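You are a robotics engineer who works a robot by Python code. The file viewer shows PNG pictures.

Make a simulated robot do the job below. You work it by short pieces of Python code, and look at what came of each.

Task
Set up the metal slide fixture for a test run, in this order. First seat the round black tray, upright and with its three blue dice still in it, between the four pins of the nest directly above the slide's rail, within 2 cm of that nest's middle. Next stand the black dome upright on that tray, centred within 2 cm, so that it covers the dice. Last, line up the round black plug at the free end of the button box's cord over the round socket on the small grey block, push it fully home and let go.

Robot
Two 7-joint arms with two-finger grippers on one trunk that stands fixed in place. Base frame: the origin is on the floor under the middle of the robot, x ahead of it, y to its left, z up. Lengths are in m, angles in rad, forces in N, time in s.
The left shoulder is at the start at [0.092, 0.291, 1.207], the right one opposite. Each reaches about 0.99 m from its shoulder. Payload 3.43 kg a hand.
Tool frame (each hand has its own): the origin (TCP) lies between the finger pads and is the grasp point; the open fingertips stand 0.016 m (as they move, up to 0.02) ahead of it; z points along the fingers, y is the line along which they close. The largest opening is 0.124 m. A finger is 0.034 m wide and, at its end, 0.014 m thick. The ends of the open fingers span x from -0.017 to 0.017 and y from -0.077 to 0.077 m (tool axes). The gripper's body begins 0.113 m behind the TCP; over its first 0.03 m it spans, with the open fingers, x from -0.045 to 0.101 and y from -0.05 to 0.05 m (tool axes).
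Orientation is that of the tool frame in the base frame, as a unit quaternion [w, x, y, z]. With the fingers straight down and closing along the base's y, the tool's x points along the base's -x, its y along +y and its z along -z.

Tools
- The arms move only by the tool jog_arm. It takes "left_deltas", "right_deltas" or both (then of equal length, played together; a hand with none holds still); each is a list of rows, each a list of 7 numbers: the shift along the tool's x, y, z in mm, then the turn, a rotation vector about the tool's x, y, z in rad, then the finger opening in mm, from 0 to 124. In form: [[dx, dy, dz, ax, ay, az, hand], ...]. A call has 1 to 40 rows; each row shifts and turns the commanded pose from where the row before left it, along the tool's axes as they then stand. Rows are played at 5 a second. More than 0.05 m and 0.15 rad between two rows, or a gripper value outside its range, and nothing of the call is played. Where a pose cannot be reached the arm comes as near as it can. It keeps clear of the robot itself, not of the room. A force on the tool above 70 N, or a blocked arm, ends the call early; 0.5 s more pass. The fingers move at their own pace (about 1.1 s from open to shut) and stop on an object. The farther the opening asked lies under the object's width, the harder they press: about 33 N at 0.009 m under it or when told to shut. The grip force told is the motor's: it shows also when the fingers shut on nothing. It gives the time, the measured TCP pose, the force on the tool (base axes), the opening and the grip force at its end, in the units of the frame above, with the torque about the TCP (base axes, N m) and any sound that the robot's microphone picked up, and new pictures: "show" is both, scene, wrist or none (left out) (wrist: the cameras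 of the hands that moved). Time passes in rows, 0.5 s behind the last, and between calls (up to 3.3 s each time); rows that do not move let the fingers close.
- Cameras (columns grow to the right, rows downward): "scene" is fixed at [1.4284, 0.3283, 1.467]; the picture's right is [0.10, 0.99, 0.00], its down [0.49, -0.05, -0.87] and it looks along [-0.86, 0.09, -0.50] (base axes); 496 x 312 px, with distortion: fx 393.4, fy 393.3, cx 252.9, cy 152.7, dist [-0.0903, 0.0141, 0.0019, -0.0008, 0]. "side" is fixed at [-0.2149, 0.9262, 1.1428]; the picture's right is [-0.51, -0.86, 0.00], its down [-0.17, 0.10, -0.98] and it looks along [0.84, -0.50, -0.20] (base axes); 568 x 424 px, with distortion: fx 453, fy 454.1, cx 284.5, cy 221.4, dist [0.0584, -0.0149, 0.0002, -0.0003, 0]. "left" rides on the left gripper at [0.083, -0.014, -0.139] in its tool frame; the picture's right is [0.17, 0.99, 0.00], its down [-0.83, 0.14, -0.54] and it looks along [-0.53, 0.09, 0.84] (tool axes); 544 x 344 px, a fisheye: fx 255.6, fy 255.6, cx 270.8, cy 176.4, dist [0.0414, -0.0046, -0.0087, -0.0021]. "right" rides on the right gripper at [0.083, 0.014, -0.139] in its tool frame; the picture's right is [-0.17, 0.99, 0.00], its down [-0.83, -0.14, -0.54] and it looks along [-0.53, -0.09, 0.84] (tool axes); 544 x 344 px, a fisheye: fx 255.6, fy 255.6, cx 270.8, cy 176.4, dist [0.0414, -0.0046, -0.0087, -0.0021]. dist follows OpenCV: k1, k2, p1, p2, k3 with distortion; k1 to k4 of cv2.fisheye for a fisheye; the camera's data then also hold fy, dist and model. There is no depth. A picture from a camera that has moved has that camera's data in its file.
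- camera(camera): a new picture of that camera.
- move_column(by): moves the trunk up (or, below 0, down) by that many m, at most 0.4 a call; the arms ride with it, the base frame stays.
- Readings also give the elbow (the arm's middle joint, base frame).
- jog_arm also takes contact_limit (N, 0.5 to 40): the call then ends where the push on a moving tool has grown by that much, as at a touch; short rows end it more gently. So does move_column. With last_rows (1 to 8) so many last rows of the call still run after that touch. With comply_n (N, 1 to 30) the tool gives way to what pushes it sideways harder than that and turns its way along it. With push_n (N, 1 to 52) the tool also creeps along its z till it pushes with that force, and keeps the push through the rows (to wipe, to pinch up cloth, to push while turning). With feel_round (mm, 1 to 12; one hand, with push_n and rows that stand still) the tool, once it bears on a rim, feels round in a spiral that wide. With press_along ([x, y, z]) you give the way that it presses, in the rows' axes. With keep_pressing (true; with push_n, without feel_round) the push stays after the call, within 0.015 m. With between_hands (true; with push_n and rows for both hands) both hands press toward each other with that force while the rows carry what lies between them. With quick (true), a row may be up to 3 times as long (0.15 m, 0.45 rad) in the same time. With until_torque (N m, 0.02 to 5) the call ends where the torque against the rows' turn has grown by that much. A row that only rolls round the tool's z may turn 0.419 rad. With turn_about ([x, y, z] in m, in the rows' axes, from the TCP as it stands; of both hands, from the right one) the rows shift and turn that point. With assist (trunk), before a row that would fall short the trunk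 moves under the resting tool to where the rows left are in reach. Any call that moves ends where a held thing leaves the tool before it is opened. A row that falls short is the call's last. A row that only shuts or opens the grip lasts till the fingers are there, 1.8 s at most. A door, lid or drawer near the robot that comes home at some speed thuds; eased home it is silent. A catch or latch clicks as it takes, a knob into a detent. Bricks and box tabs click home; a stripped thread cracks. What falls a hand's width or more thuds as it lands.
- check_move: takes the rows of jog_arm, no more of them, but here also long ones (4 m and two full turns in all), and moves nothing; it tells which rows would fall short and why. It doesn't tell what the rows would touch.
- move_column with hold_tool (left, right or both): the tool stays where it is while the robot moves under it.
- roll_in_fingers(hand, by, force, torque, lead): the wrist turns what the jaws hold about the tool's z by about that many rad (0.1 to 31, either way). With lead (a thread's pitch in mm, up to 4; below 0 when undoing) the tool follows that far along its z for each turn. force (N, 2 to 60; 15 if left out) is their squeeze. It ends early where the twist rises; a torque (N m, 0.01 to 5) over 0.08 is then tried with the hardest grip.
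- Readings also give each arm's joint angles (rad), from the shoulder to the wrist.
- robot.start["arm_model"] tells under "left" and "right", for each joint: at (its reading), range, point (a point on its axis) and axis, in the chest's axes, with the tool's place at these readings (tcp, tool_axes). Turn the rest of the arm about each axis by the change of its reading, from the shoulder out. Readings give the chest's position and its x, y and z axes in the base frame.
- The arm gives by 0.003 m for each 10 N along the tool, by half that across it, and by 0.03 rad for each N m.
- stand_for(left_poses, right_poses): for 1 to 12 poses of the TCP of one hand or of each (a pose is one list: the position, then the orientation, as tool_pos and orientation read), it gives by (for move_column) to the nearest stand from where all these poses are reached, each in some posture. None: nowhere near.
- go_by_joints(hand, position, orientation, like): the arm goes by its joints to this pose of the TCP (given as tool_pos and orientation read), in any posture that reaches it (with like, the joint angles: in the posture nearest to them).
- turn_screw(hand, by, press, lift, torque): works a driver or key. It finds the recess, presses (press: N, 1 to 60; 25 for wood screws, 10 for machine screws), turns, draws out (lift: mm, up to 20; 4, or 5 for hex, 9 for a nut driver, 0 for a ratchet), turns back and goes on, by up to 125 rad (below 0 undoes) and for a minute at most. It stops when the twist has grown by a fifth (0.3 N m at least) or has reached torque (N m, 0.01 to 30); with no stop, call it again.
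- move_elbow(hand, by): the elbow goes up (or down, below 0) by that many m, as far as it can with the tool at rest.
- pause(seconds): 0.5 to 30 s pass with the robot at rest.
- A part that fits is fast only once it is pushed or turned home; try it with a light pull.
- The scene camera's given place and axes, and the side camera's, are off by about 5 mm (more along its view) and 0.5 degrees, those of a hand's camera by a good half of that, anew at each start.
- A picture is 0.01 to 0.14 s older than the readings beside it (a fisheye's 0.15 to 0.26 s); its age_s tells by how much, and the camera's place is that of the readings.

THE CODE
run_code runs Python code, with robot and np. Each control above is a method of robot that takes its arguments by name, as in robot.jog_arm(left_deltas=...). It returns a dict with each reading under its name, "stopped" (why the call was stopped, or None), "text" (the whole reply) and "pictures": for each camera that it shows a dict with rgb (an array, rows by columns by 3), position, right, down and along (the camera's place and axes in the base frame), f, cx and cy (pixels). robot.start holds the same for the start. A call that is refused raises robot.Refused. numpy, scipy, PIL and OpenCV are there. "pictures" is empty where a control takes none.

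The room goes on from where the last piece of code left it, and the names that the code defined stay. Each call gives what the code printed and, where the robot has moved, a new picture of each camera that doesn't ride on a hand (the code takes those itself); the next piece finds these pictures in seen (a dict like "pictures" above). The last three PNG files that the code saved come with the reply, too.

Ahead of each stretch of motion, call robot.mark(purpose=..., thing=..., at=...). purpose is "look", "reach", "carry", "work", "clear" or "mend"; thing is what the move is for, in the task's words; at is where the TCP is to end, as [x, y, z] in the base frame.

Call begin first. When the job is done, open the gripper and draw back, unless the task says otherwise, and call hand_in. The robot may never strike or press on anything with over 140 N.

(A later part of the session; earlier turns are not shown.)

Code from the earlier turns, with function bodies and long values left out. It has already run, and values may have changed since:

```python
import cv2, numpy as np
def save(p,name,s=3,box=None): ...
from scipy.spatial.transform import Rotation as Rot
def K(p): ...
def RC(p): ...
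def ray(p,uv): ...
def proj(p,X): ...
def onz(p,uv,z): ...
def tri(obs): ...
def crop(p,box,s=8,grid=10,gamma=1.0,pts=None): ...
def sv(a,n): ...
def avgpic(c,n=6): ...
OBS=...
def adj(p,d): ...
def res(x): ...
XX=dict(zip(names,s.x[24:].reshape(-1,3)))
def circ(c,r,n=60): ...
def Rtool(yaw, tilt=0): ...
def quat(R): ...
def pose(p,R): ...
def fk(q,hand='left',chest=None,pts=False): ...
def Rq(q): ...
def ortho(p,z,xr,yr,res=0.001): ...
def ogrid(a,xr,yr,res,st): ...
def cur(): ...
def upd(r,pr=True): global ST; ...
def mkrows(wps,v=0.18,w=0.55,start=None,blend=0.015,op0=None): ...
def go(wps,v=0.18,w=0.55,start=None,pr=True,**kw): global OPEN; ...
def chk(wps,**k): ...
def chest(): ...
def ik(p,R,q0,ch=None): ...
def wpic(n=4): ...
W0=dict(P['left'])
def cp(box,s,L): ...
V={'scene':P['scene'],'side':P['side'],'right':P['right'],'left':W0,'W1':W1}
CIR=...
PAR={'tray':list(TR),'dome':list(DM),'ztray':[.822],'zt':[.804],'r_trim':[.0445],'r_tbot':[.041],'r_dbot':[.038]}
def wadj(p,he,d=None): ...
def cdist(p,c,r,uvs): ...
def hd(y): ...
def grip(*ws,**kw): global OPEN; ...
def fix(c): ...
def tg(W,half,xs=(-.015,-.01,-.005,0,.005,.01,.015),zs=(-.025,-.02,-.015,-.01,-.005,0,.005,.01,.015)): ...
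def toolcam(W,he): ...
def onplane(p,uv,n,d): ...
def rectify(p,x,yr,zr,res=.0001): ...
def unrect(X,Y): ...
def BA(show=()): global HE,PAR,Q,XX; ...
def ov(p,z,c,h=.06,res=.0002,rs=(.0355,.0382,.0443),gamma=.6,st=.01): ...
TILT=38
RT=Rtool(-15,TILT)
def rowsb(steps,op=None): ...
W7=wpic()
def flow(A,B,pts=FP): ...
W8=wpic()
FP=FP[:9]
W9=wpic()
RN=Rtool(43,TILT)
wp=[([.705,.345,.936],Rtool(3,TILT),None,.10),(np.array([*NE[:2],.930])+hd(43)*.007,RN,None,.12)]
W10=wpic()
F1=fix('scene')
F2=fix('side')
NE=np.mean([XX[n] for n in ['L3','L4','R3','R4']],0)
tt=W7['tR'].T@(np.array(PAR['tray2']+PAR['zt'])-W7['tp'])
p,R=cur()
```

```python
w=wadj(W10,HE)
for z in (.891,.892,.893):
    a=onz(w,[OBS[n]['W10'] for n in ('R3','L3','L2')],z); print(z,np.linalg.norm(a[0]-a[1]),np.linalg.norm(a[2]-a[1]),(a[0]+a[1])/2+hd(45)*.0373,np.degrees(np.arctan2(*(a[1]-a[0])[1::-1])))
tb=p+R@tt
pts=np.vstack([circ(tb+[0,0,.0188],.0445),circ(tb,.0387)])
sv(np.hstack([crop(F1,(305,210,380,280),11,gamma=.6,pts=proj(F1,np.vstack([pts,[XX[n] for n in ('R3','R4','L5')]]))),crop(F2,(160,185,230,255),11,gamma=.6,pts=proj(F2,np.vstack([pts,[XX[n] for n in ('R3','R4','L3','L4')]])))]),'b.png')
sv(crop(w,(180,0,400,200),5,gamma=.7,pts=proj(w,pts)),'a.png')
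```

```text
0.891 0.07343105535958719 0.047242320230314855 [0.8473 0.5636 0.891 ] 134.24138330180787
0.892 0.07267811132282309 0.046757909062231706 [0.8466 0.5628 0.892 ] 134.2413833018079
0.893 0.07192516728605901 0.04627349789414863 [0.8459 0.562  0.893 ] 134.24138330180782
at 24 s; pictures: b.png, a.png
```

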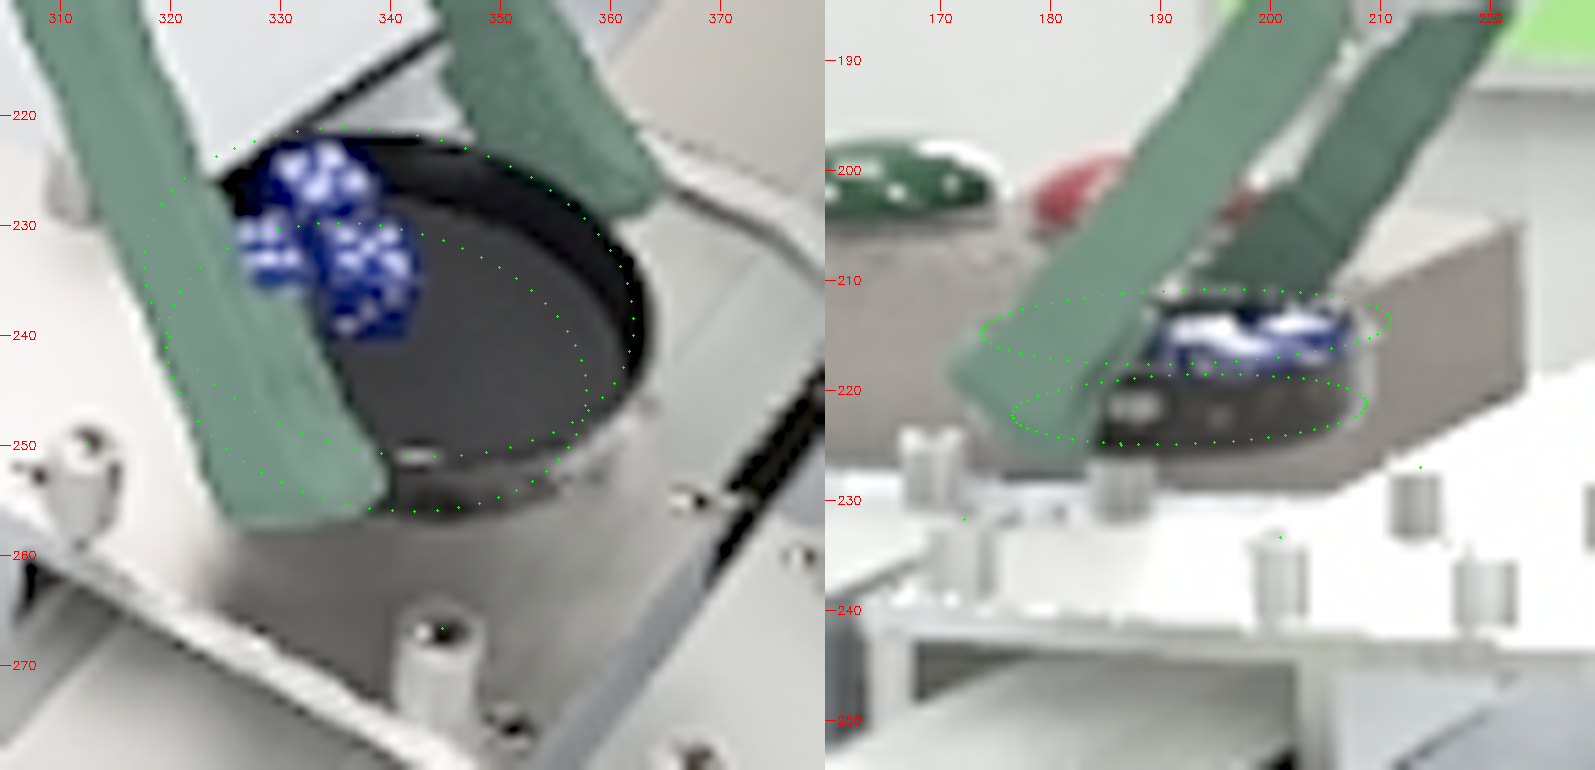

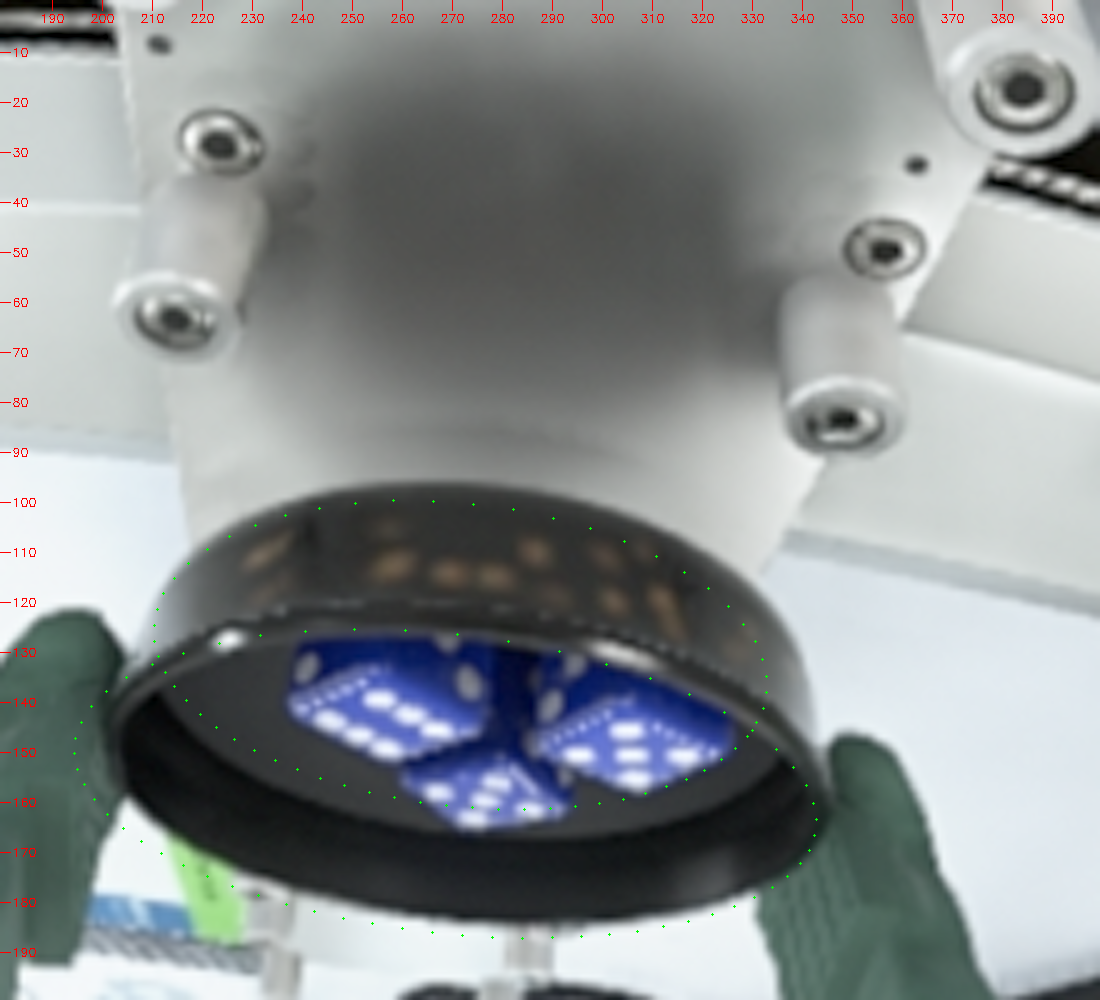

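```python
r=robot.camera(camera='left'); print(r['text'])
CT=W0['tR'].T@(W0['position']-W0['tp']); CR=W0['tR'].T@RC(W0)
for nm in 'W0 W1 W2 W3 W4 W5 W6 W7 W8 W9 W10'.split():
    W=globals()[nm]; print(nm,W['tR'].T@(W['position']-W['tp']),Rot.from_matrix(W['tR'].T@RC(W)@CR.T).as_rotvec())
```

```text
taken
W0 [ 0.0825 -0.0139 -0.1391] [0. 0. 0.]
W1 [ 0.0832 -0.0143 -0.1396] [ 0.0013 -0.0003  0.0021]
W2 [ 0.0822 -0.0132 -0.14  ] [0.0025 0.0009 0.0031]
W3 [ 0.0824 -0.0132 -0.1399] [ 0.0032 -0.0008  0.0008]
W4 [ 0.0799 -0.0147 -0.1389] [-0.0027  0.0008  0.0007]
W5 [ 0.0833 -0.0131 -0.139 ] [0.0006 0.001  0.0027]
W6 [ 0.0819 -0.0141 -0.1406] [0.0016 0.003  0.0015]
W7 [ 0.0818 -0.0141 -0.1405] [0.0017 0.0029 0.0016]
W8 [ 0.081  -0.0124 -0.1402] [-0.0029  0.0002  0.0013]
W9 [ 0.0828 -0.013  -0.1407] [-0.0008  0.0014 -0.0009]
W10 [ 0.0832 -0.0127 -0.1365] [-0.0008 -0.0016  0.0014]
at 24 s; pictures: none, as the robot has not moved
```

```python
def settle(W):
    W['tR']=RC(W)@CR.T; W['tp']=W['position']-W['tR']@CT; return W
for nm in 'W1 W2 W3 W4 W5 W6 W7 W8 W9 W10'.split(): settle(globals()[nm])
def cur():
    W=settle(dict(robot.camera(camera='left')['pictures']['left'])); return W['tp'],W['tR']
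def wpic(n=3):
    robot.camera(camera='left'); return settle(avgpic('left',n))
BA(['L2','L3','L4','R3','R4','sR','sL'])
NE=np.mean([XX[n] for n in ['L3','L4','R3','R4']],0)
tt=W7['tR'].T@(np.array(PAR['tray2']+PAR['zt'])-W7['tp']); p,R=cur(); print('tcp',p,W10['tp'],'tray bottom now',p+R@tt,'nest',NE,'axis',R@W7['tR'].T@[0,0,1])
```

```text
cost 120.32197001582219 378 HE [-0.0016  0.0003  0.0014  0.0015  0.0006 -0.0002]
['scene', 'side', 'right', 'left', 'W1', 'W2', 'W4', 'W10', 'W7']
[[-0.0002  0.0004 -0.0003  0.0012 -0.0005 -0.0002]
 [ 0.0015  0.0014 -0.0028  0.0009  0.0033  0.0012]
 [-0.0017  0.      0.     -0.      0.0007  0.001 ]
 [-0.0005  0.0001 -0.0004 -0.0008  0.0004  0.0004]
 [ 0.0005 -0.0007 -0.0004 -0.0005  0.0002 -0.0004]
 [ 0.0001 -0.0004 -0.0003 -0.      0.0001 -0.0001]
 [-0.0007 -0.0001 -0.0002  0.0001  0.0004 -0.0001]
 [-0.0006  0.0017  0.0009  0.0002 -0.      0.0002]
 [ 0.0002 -0.0006  0.0007 -0.0001 -0.0001 -0.0001]]
{'tray': array([0.6518, 0.2626]), 'dome': array([0.7967, 0.169 ]), 'ztray': array([0.8204]), 'zt': array([0.8015]), 'r_trim': array([0.0443]), 'r_tbot': array([0.0389]), 'r_dbot': array([0.0381]), 'hingeB': array([ 0.0176,  0.0372, -0.1074]), 'hingeF': array([-0.0145,  0.0381, -0.1077]), 'padc': array([-0.0107,  0.0409, -0.0214]), 'tipc': array([-0.    ,  0.0495,  0.0087]), 'tray2': array([0.6701, 0.2638]), 'r_trim2': array([0.045]), 'r_tbot2': array([0.0385])}
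[[ 0.6  0.2  0.1 -0.5]
 [-0.2  0.3 -0.1 -0.3]
 [-0.6 -0.  -0.5 -0.3]
 [-0.2  0.5 -0.3  0.1]
 [-1.4  0.1 -0.3 -0.4]
 [-0.3  0.6 -0.3 -0.2]]
L2 [0.7605 0.5312 0.8936] [array([-0.3,  0.5]), array([-0.2, -0.4]), array([-0.3, -0. ]), array([-0.5, -0.1]), array([0.1, 0.1]), array([0.2, 0.1])]
L3 [0.7944 0.5645 0.8929] [array([-0.2,  0.3]), array([ 0.2, -0.1]), array([-0.1, -0.4]), array([0. , 0.7]), array([-0.8, -0.4]), array([0.3, 0.3])]
L4 [0.8455 0.6179 0.8927] [array([ 0.2, -0.2]), array([0.4, 0.4])]
R3 [0.8452 0.512  0.8931] [array([-0.4, -0.1]), array([0.8, 0.5]), array([ 0.1, -0.2]), array([0.3, 0.1]), array([-0.2, -0.5]), array([-0. ,  0.3])]
R4 [0.8988 0.5647 0.8937] [array([ 0. , -0.3]), array([0.3, 0.6]), array([0.3, 0.3]), array([-0., -0.])]
sR [0.8361 0.5055 0.8762] [array([ 0. , -0.1]), array([-0.3, -0. ])]
sL [0.7838 0.557  0.8772] [array([ 0.1, -0.1]), array([-0.1,  0. ])]
tcp [0.8515 0.5705 0.9303] [0.8515 0.5705 0.9303] tray bottom now [0.8489 0.567  0.908 ] nest [0.846  0.5648 0.8931] axis [-0.0027  0.0005  1.    ]
at 24 s; pictures: none, as the robot has not moved
```

```python
p,R=cur()
go([(p+[-.002,-.003,-.012],R),(p+[-.002,-.003,-.024],R)],v=.025,contact_limit=2.5)
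W11=wpic(); p,R=cur(); tb=p+R@tt; print(tb,flow(W10,W11,FP[4:7]))
w=wadj(W11,HE)
F1=fix('scene');F2=fix('side')
pts=np.vstack([circ([*NE[:2],tb[2]+.0188],.0445),circ([*NE[:2],tb[2]],.0387)])
sv(np.hstack([crop(F1,(305,210,380,280),11,gamma=.6,pts=proj(F1,pts)),crop(F2,(160,185,230,255),11,gamma=.6,pts=proj(F2,pts))]),'b.png')
sv(crop(w,(160,40,400,220),5,gamma=.7,pts=proj(w,np.vstack([pts,[XX[n] for n in ('R3','R4','L3','L4')]]))),'a.png')
```

```text
time_s: 25.9
left_tool_pos: [0.8483, 0.5669, 0.9072]
left_orientation: [0.305, -0.345, 0.88, 0.119]
left_force: [-0.3, -0.2, -0.4]
left_wrist_torque: [-0.05, 0.0, -0.01]
left_gripper_width: 0.0895
left_grip_force: 13.0
left_joint angles: [-0.283, 2.536, 0.923, 1.059, -1.227, -0.065, 2.71]
left_elbow: [0.4322, 0.4884, 1.1605]
left joints allow a turn about the tool's z of: [5.76, -0.349]
trunk travel left (down, up): [-0.161, 0.43]
chest position: [0.1244, 0.0006, 1.0162]
chest axes: [[0.7363, 0.0, -0.6766], [0.0, 1.0, -0.0001], [0.6766, 0.0001, 0.7363]]
rows 8 err mm [-0.7101 -1.0037  1.1437] rot err [-0.0028 -0.0006 -0.0014]
left 2.1425112253169427
[0.8462 0.563  0.8852] [[ 0.02  0.01 -0.03]
 [ 0.01 -0.    0.03]]
scene 1.0790140679255127
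side 1.1048110788016152
at 26 s; pictures: scene, side, b.png, a.png
```

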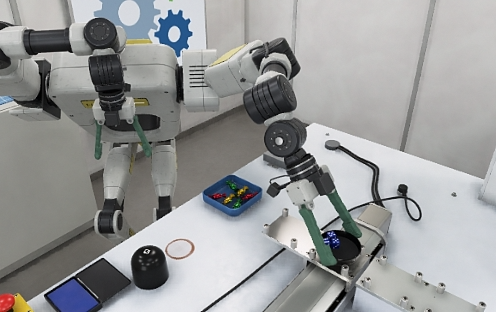

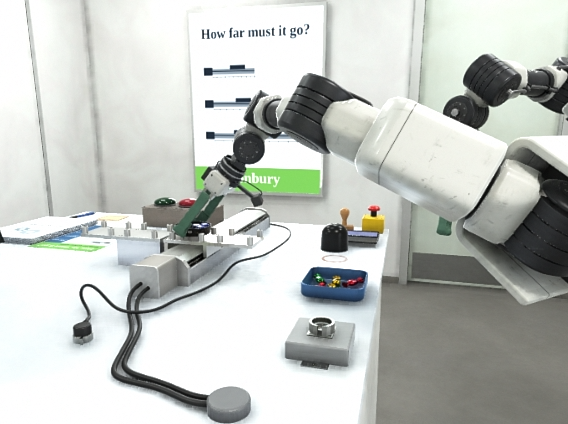

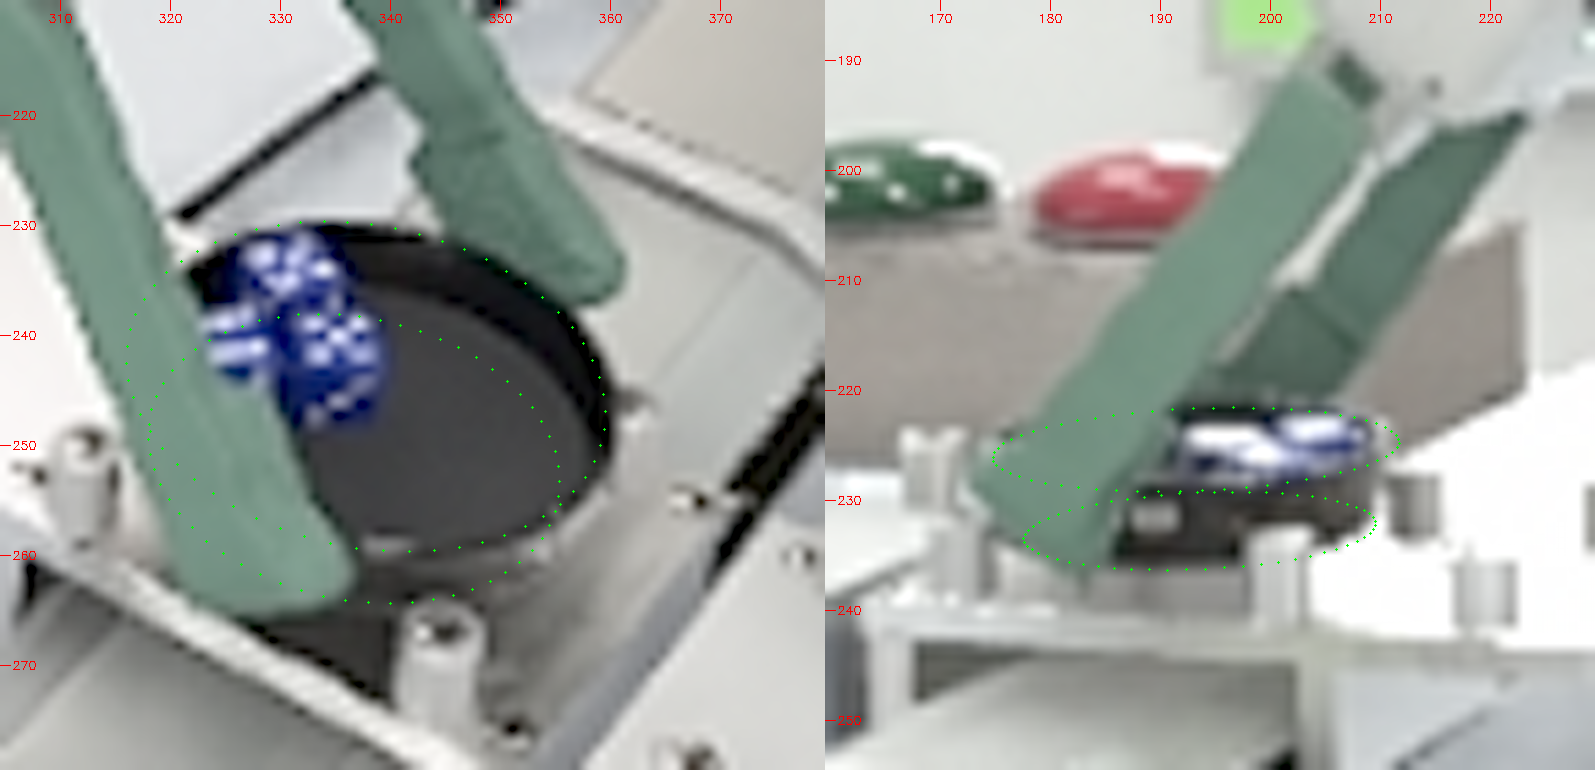

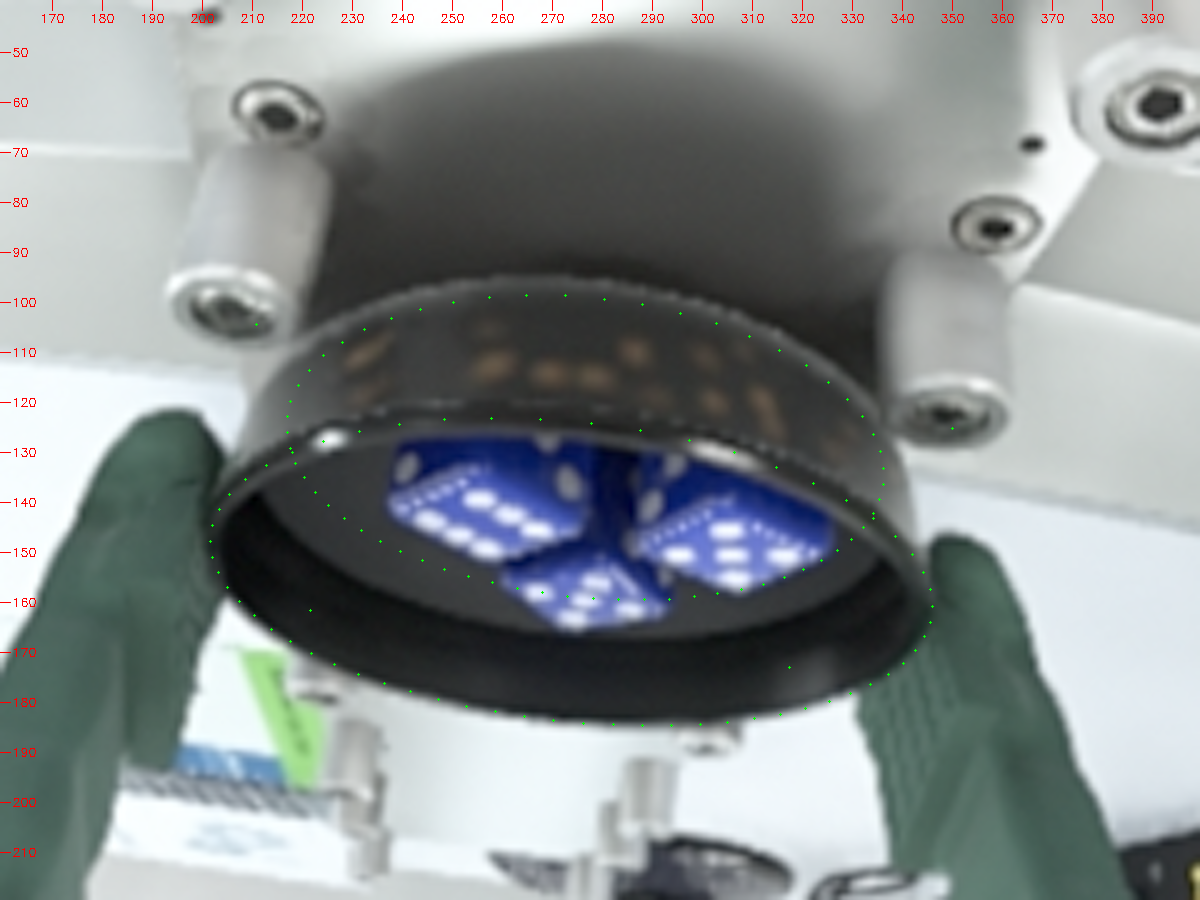

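```python
r=upd(robot.jog_arm(left_deltas=rowsb([[0,0,-.002]]*2+[[0,0,-.001]]*8),contact_limit=2.0))
W12=wpic(); p,R=cur(); tb=p+R@tt; print(tb,flow(W11,W12,FP[4:7]))
F1=fix('scene');F2=fix('side')
pts=np.vstack([circ([*NE[:2],.877+.0188],.0445),circ([*NE[:2],.877],.0387)])
sv(np.hstack([crop(F1,(305,210,380,280),11,gamma=.6,pts=proj(F1,pts)),crop(F2,(160,185,230,255),11,gamma=.6,pts=proj(F2,pts))]),'b.png')
sv(crop(W12,(160,40,400,220),5,gamma=.7),'a.png')
```

```text
time_s: 28.4
left_tool_pos: [0.8497, 0.5658, 0.8987]
left_orientation: [0.303, -0.346, 0.88, 0.12]
left_force: [-0.2, -0.3, -0.9]
left_wrist_torque: [0.02, -0.01, -0.01]
left_gripper_width: 0.0895
left_grip_force: 13.1
left_joint angles: [-0.293, 2.531, 0.923, 1.072, -1.218, -0.075, 2.723]
left_elbow: [0.4349, 0.4901, 1.158]
left joints allow a turn about the tool's z of: [5.76, -0.349]
trunk travel left (down, up): [-0.161, 0.43]
chest position: [0.1243, 0.0005, 1.0162]
chest axes: [[0.7364, 0.0, -0.6766], [0.0, 1.0, 0.0], [0.6766, 0.0, 0.7364]]
stopped in row 10 (left hand): the force on the tool changed by as much as was asked; the commanded pose now lies on the row's line, as far along as the tool got
left 1.2092458697696624
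[0.8452 0.5635 0.8764] [[ 0.    0.02  0.02]
 [-0.    0.01  0.03]]
scene 1.0816006543869536
side 1.0992462095152988
at 28 s; pictures: scene, side, b.png, a.png
```

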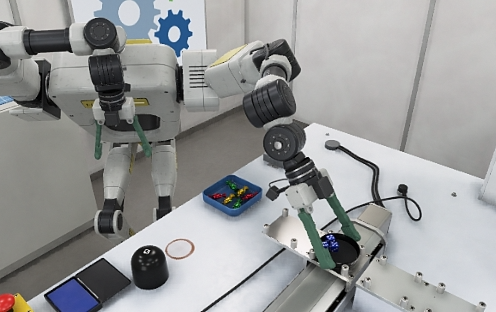

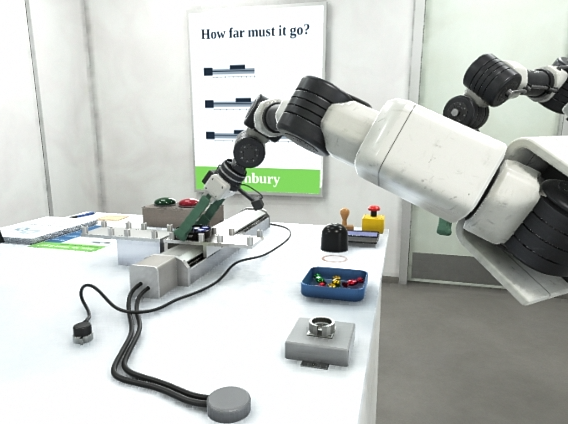

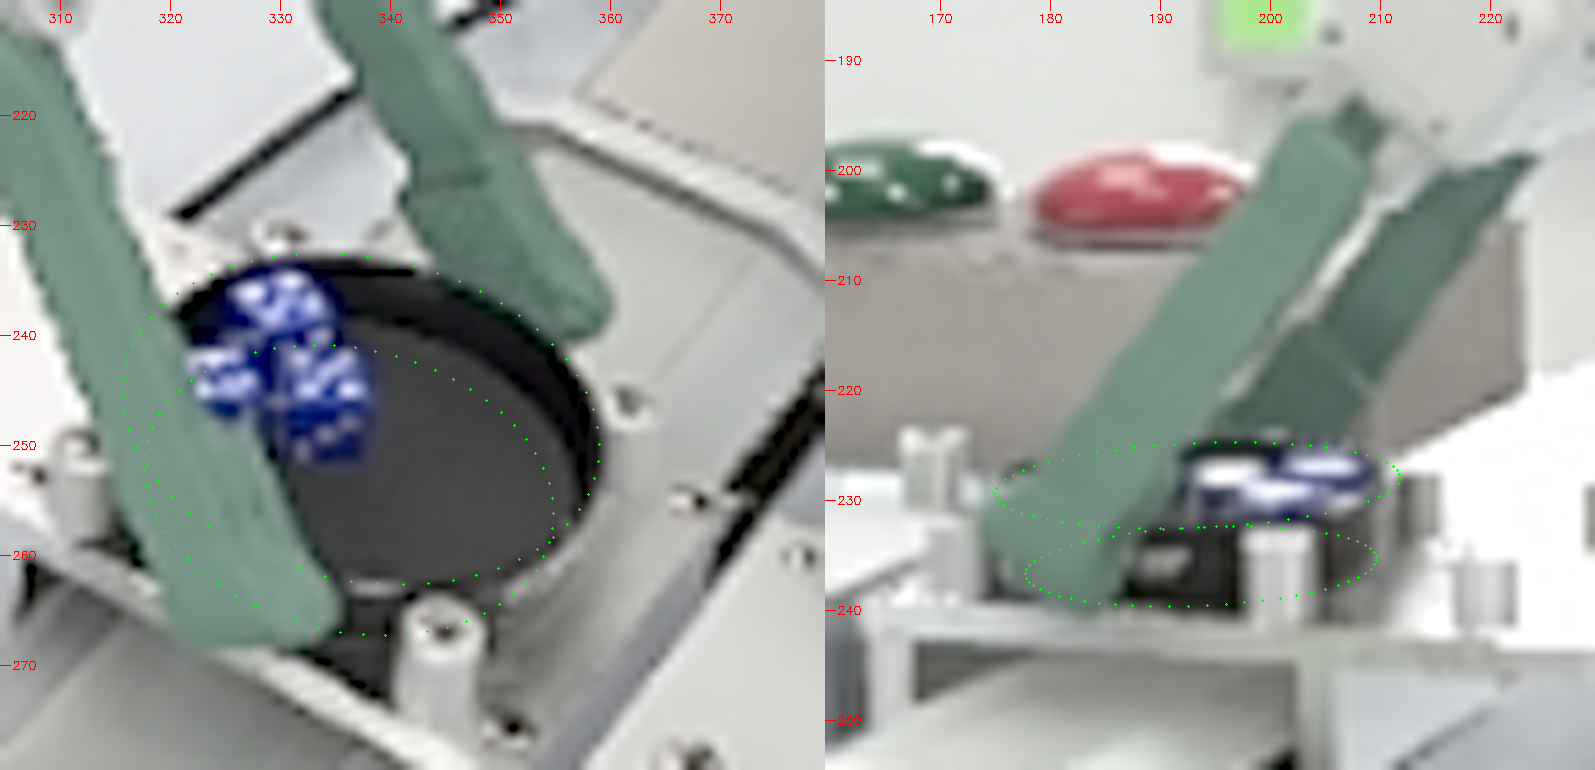

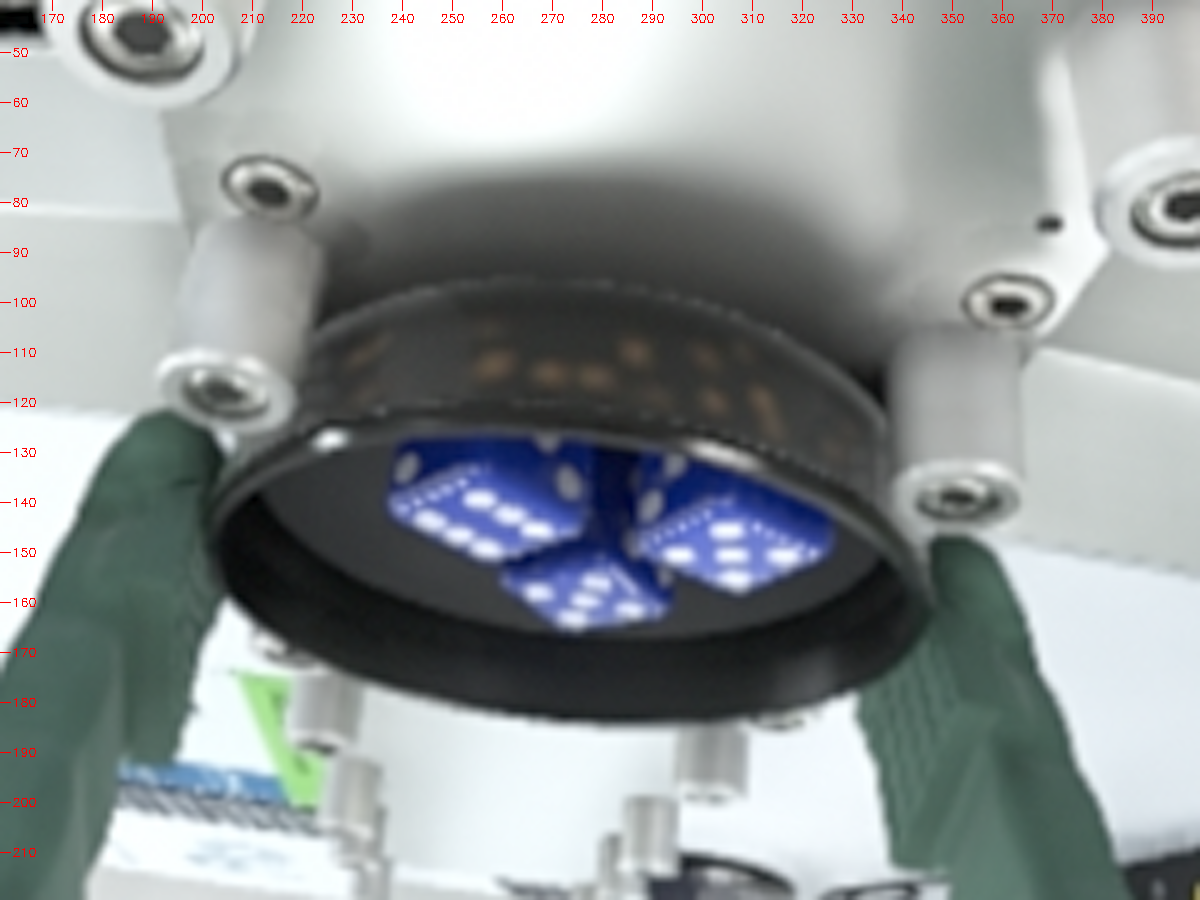

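```python
TN=np.array([0.8462,0.5642,0.8765])
p,R=cur()
robot.mark(purpose='clear',thing='round black tray',at=list(map(float,p+[0,0,.035])))
grip(104)
go([(p+[0,0,.033]-hd(43)*.008,RN,104)],v=.08,pr=False)
h=TN-hd(43)*.0355; h[2]=.924
robot.mark(purpose='mend',thing='blue dice',at=list(map(float,h+hd(43)*.016-[0,0,.007])))
go([(h+[0,0,.006],RN,12),(h,RN,12)],v=.04)
W13=wpic(); w=wadj(W13,HE)
F1=fix('scene');F2=fix('side')
sv(np.hstack([crop(F1,(300,210,375,280),11,gamma=.6,pts=proj(F1,pts)),crop(F2,(165,185,235,255),11,gamma=.6,pts=proj(F2,pts))]),'b.png')
sv(crop(W13,(160,60,400,240),5,gamma=.7),'a.png')
```

```text
time_s: 28.9
left_tool_pos: [0.8497, 0.5658, 0.8987]
left_orientation: [0.303, -0.346, 0.88, 0.12]
left_force: [0.6, -0.4, -0.8]
left_mean force: [-0.21, 0.08, -0.24]
left_wrist_torque: [-0.02, -0.04, 0.0]
left_gripper_width: 0.1045
left_grip_force: 0.1
left_joint angles: [-0.293, 2.531, 0.923, 1.072, -1.218, -0.075, 2.723]
left_elbow: [0.4349, 0.4901, 1.158]
left joints allow a turn about the tool's z of: [5.76, -0.349]
trunk travel left (down, up): [-0.161, 0.43]
chest position: [0.1244, 0.0005, 1.0162]
chest axes: [[0.7364, 0.0, -0.6766], [0.0, 1.0, 0.0], [0.6766, 0.0, 0.7364]]
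rows 5 err mm [ 2.3618 -0.2922  0.6071] rot err [ 0.0014 -0.0011 -0.0048]
time_s: 32.2
left_tool_pos: [0.8193, 0.541, 0.9241]
left_orientation: [0.304, -0.349, 0.879, 0.118]
left_force: [-0.7, -0.2, -1.0]
left_wrist_torque: [0.0, -0.01, 0.0]
left_gripper_width: 0.012
left_grip_force: 0.1
left_joint angles: [-0.208, 2.501, 0.944, 1.236, -1.307, -0.098, 2.827]
left_elbow: [0.4146, 0.4981, 1.1781]
left joints allow a turn about the tool's z of: [5.76, -0.175]
trunk travel left (down, up): [-0.161, 0.43]
chest position: [0.1243, 0.0005, 1.0162]
chest axes: [[0.7364, -0.0001, -0.6765], [0.0, 1.0, 0.0], [0.6765, 0.0, 0.7364]]
rows 8 err mm [-0.7408  1.2782  0.886 ] rot err [-0.001  -0.0013  0.0025]
left 6.485154979830391
scene 1.084273300527044
side 1.1021407571619188
at 32 s; pictures: scene, side, b.png, a.png
```

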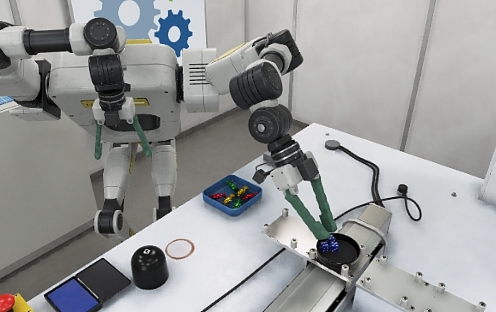

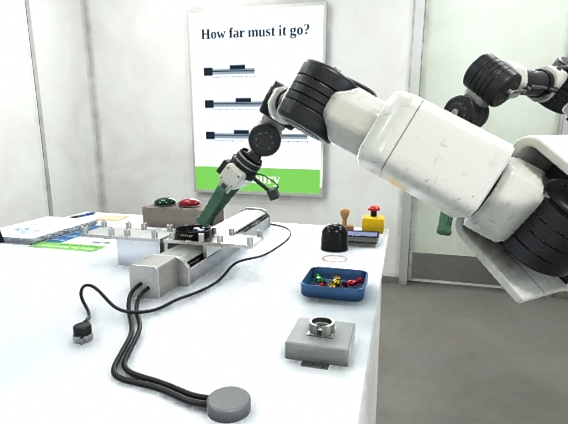

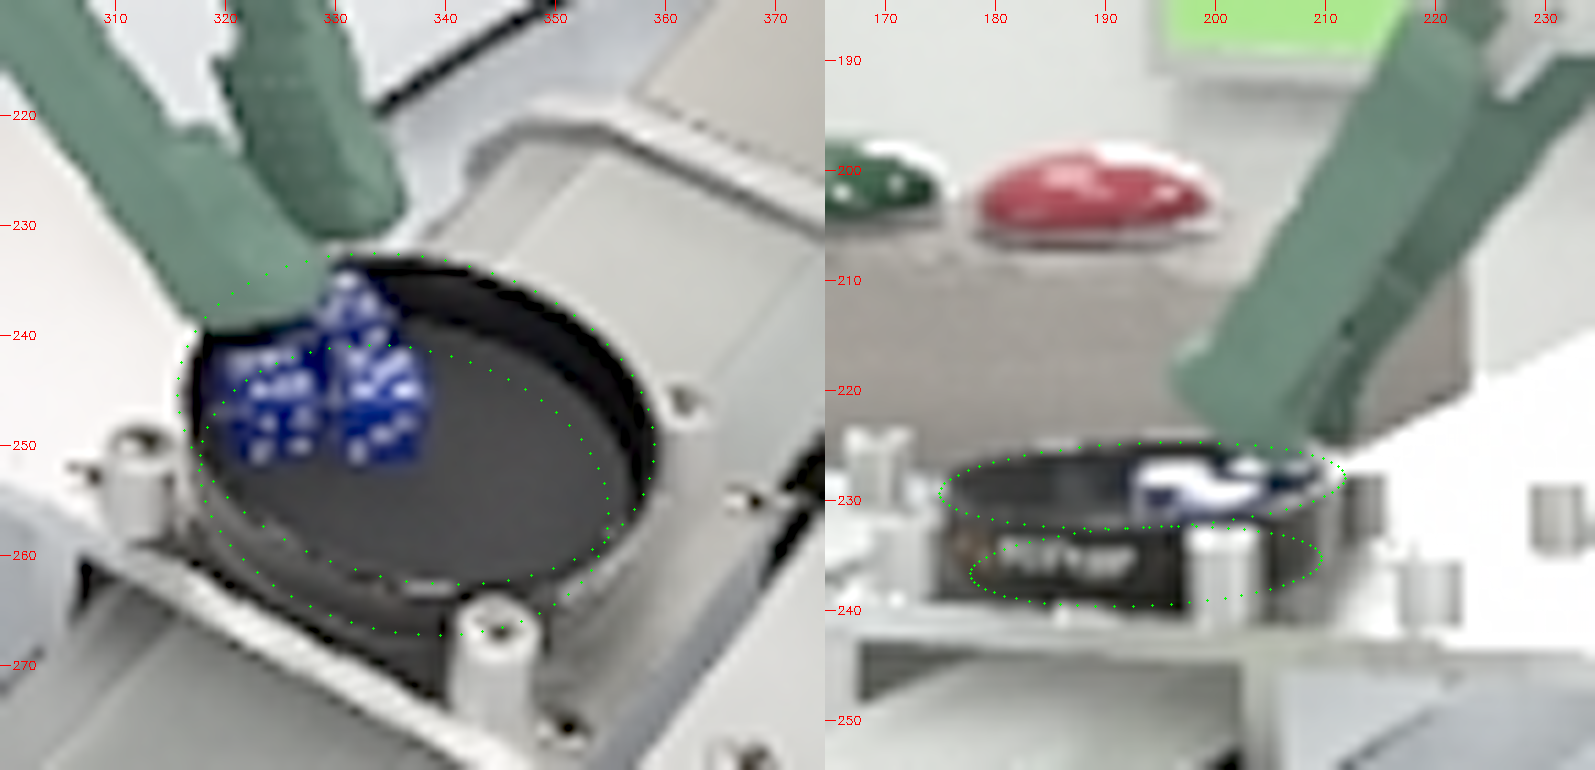

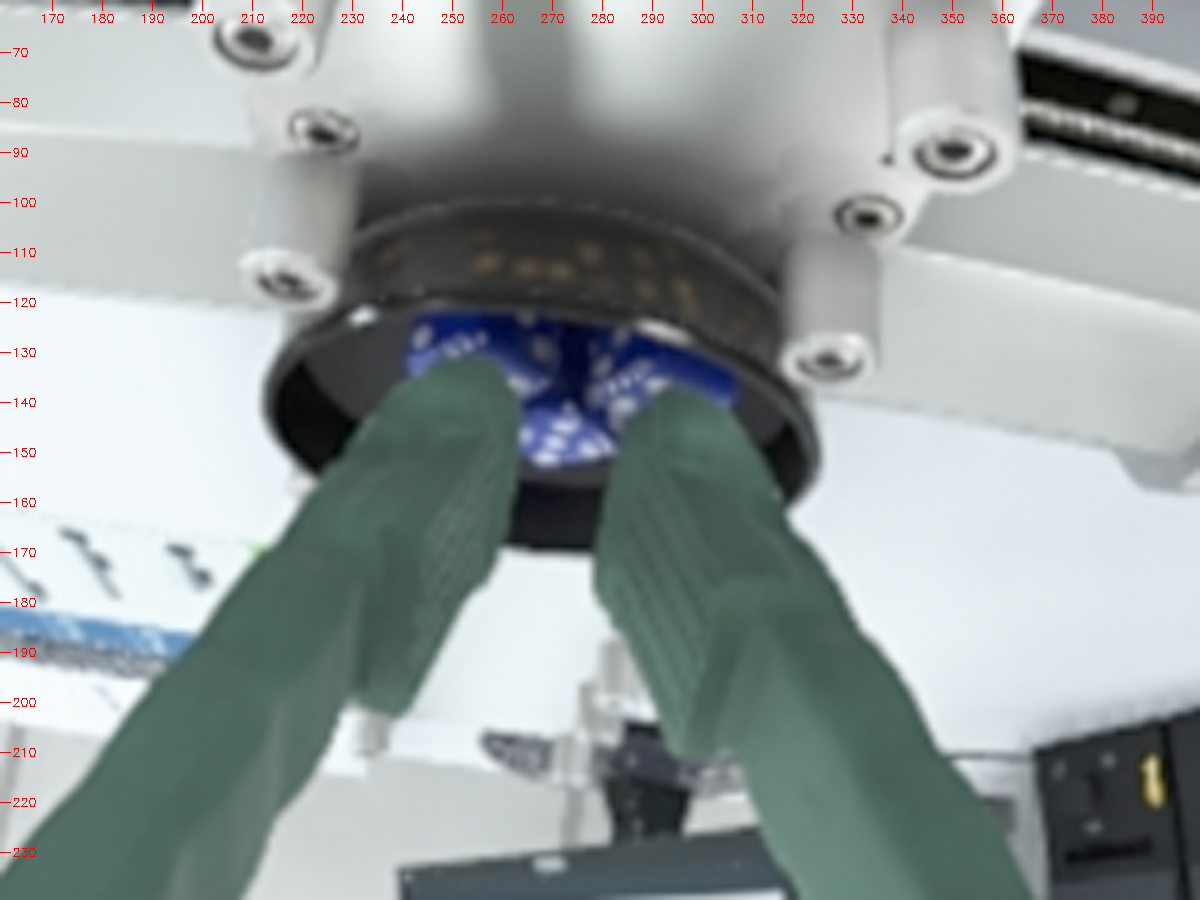

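```python
b=-hd(43)*.0007
r=upd(robot.jog_arm(left_deltas=rowsb([b+[0,0,-.002]]*2+[[0,0,-.001]]*7),contact_limit=1.5))
def look(bs=(300,210,375,280),bd=(165,185,235,255),bw=(160,60,400,240),ptsf=None):
    global F1,F2,WL
    WL=wpic(); F1=fix('scene');F2=fix('side')
    sv(np.hstack([crop(F1,bs,770//(bs[3]-bs[1]),gamma=.6,pts=None if ptsf is None else proj(F1,ptsf)),crop(F2,bd,770//(bd[3]-bd[1]),gamma=.6,pts=None if ptsf is None else proj(F2,ptsf))]),'b.png')
    sv(crop(WL,bw,5,gamma=.7,pts=None if ptsf is None else proj(wadj(WL,HE),ptsf)),'a.png'); print('cam tcp',WL['tp']); return WL
W14=look(ptsf=pts[:60])
```

```text
time_s: 34.1
left_tool_pos: [0.8187, 0.5391, 0.9171]
left_orientation: [0.304, -0.349, 0.879, 0.118]
left_force: [0.2, -0.4, -0.2]
left_wrist_torque: [-0.04, -0.01, 0.01]
left_gripper_width: 0.012
left_grip_force: 0.0
left_joint angles: [-0.215, 2.498, 0.942, 1.253, -1.302, -0.106, 2.841]
left_elbow: [0.4113, 0.4998, 1.1759]
left joints allow a turn about the tool's z of: [5.934, -0.175]
trunk travel left (down, up): [-0.161, 0.43]
chest position: [0.1244, 0.0005, 1.0162]
chest axes: [[0.7364, 0.0, -0.6766], [0.0, 1.0, 0.0], [0.6766, 0.0, 0.7364]]
stopped in row 7 (left hand): the force on the tool changed by as much as was asked; the commanded pose now lies on the row's line, as far along as the tool got
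left 2.4755455677997746
scene 1.078069988737026
side 1.104897327049265
cam tcp [0.818  0.5384 0.9171]
at 34 s; pictures: scene, side, b.png, a.png
```

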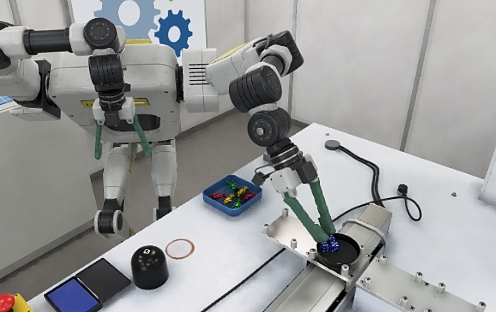

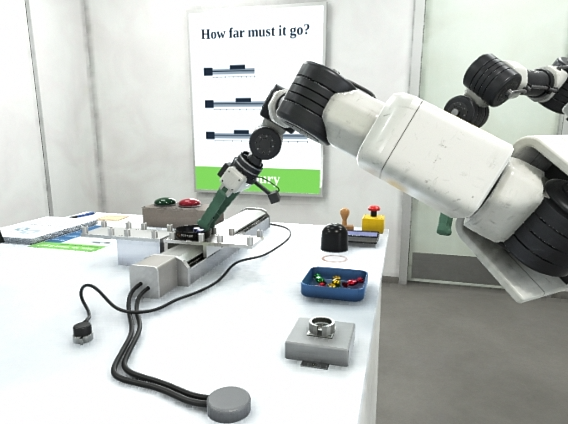

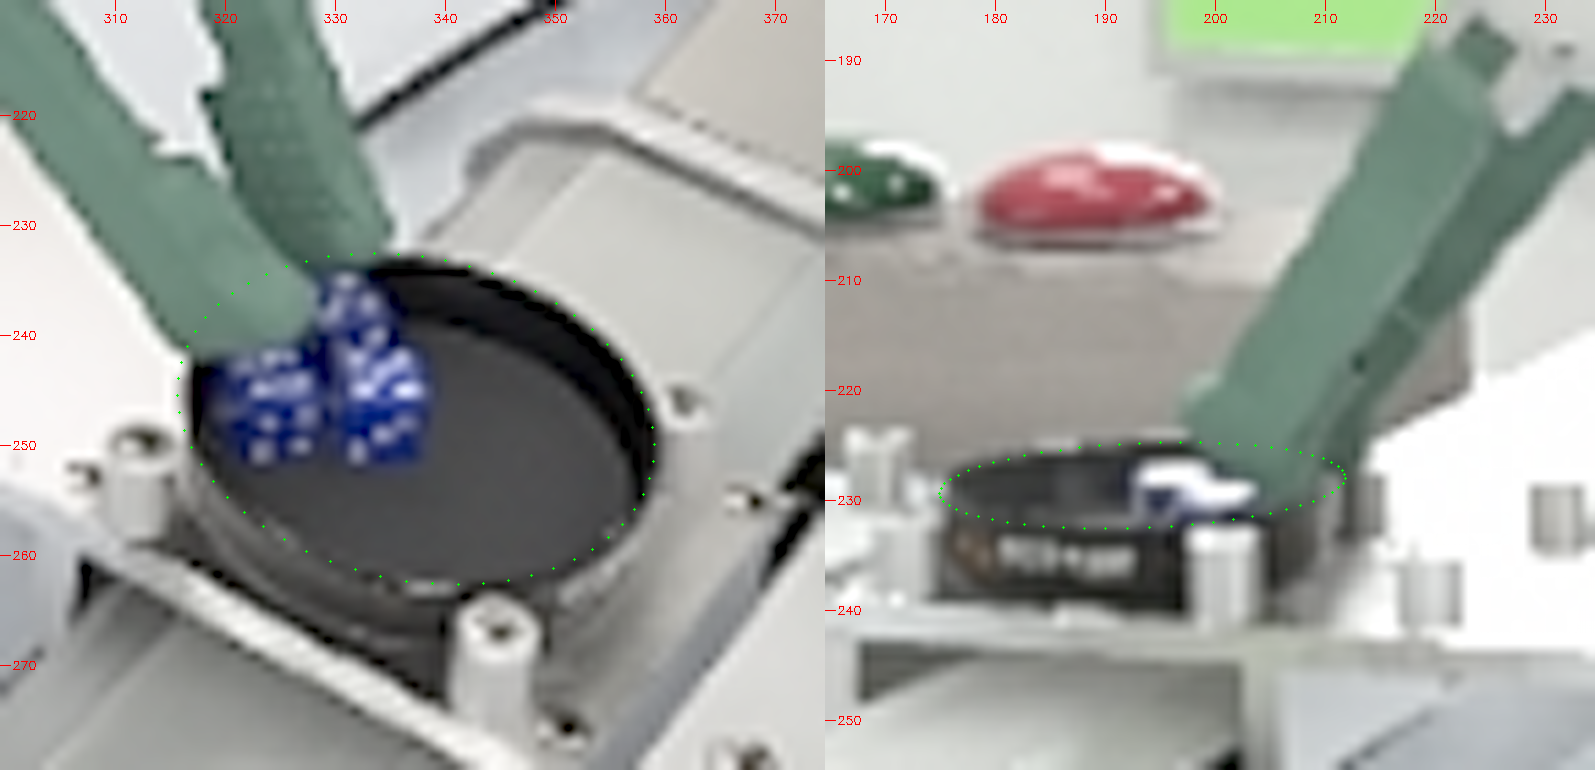

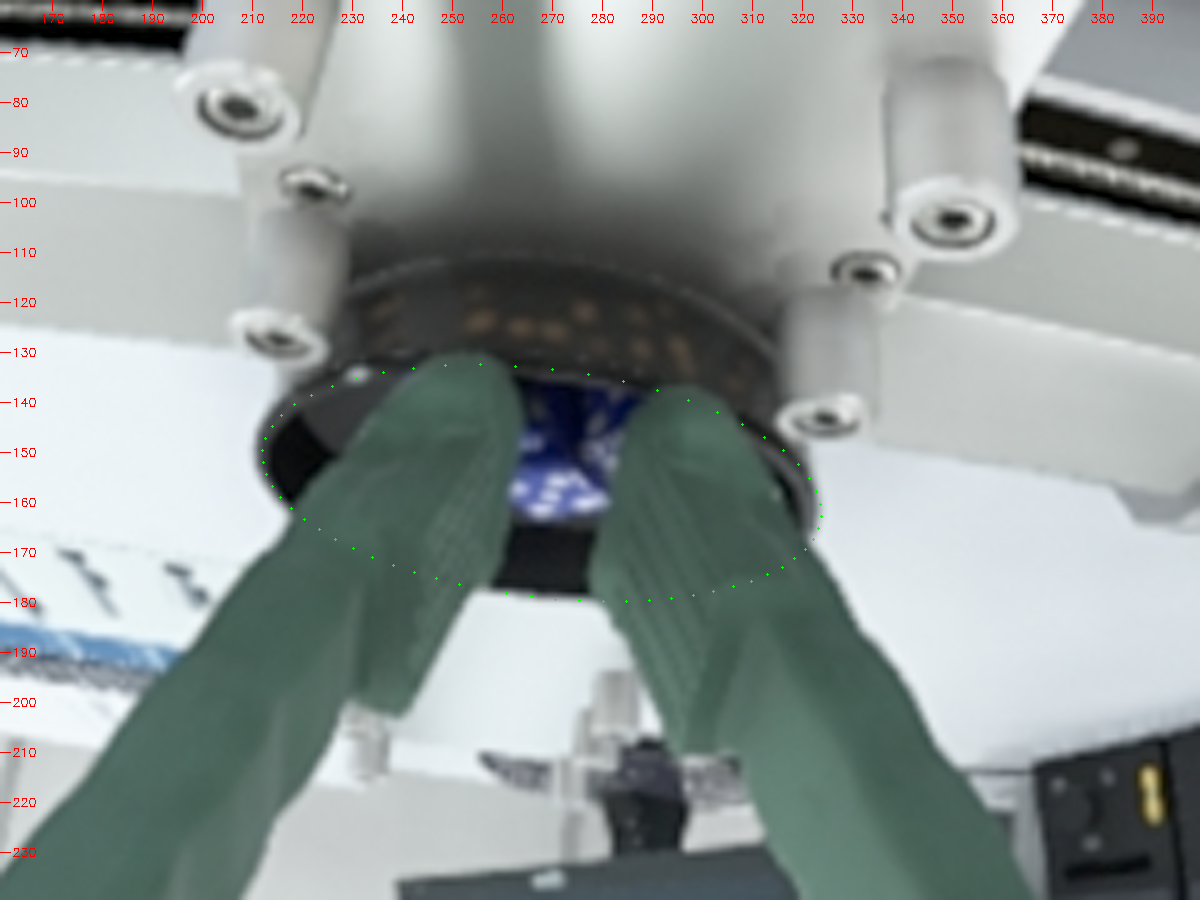

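```python
f_=hd(42)
r=upd(robot.jog_arm(left_deltas=rowsb([f_*.002,f_*.002+[0,0,-.0003],f_*.003+[0,0,-.0004],f_*.003+[0,0,-.0003],f_*.003,f_*.002,f_*.001]),contact_limit=6))
W15=look(ptsf=pts[:60])
```

```text
time_s: 35.8
left_tool_pos: [0.8299, 0.5487, 0.9163]
left_orientation: [0.302, -0.35, 0.879, 0.118]
left_force: [-0.8, 0.5, 2.1]
left_wrist_torque: [-0.04, -0.01, 0.0]
left_gripper_width: 0.012
left_grip_force: 0.2
left_joint angles: [-0.234, 2.515, 0.93, 1.178, -1.274, -0.086, 2.793]
left_elbow: [0.4191, 0.494, 1.1745]
left joints allow a turn about the tool's z of: [5.76, -0.349]
trunk travel left (down, up): [-0.161, 0.43]
chest position: [0.1242, 0.0003, 1.0162]
chest axes: [[0.7365, 0.0001, -0.6765], [0.0, 1.0, 0.0002], [0.6765, -0.0001, 0.7365]]
left 2.7522483230548733
scene 1.0821675581988066
side 1.1030729890838609
cam tcp [0.8312 0.5486 0.9163]
at 36 s; pictures: scene, side, b.png, a.png
```

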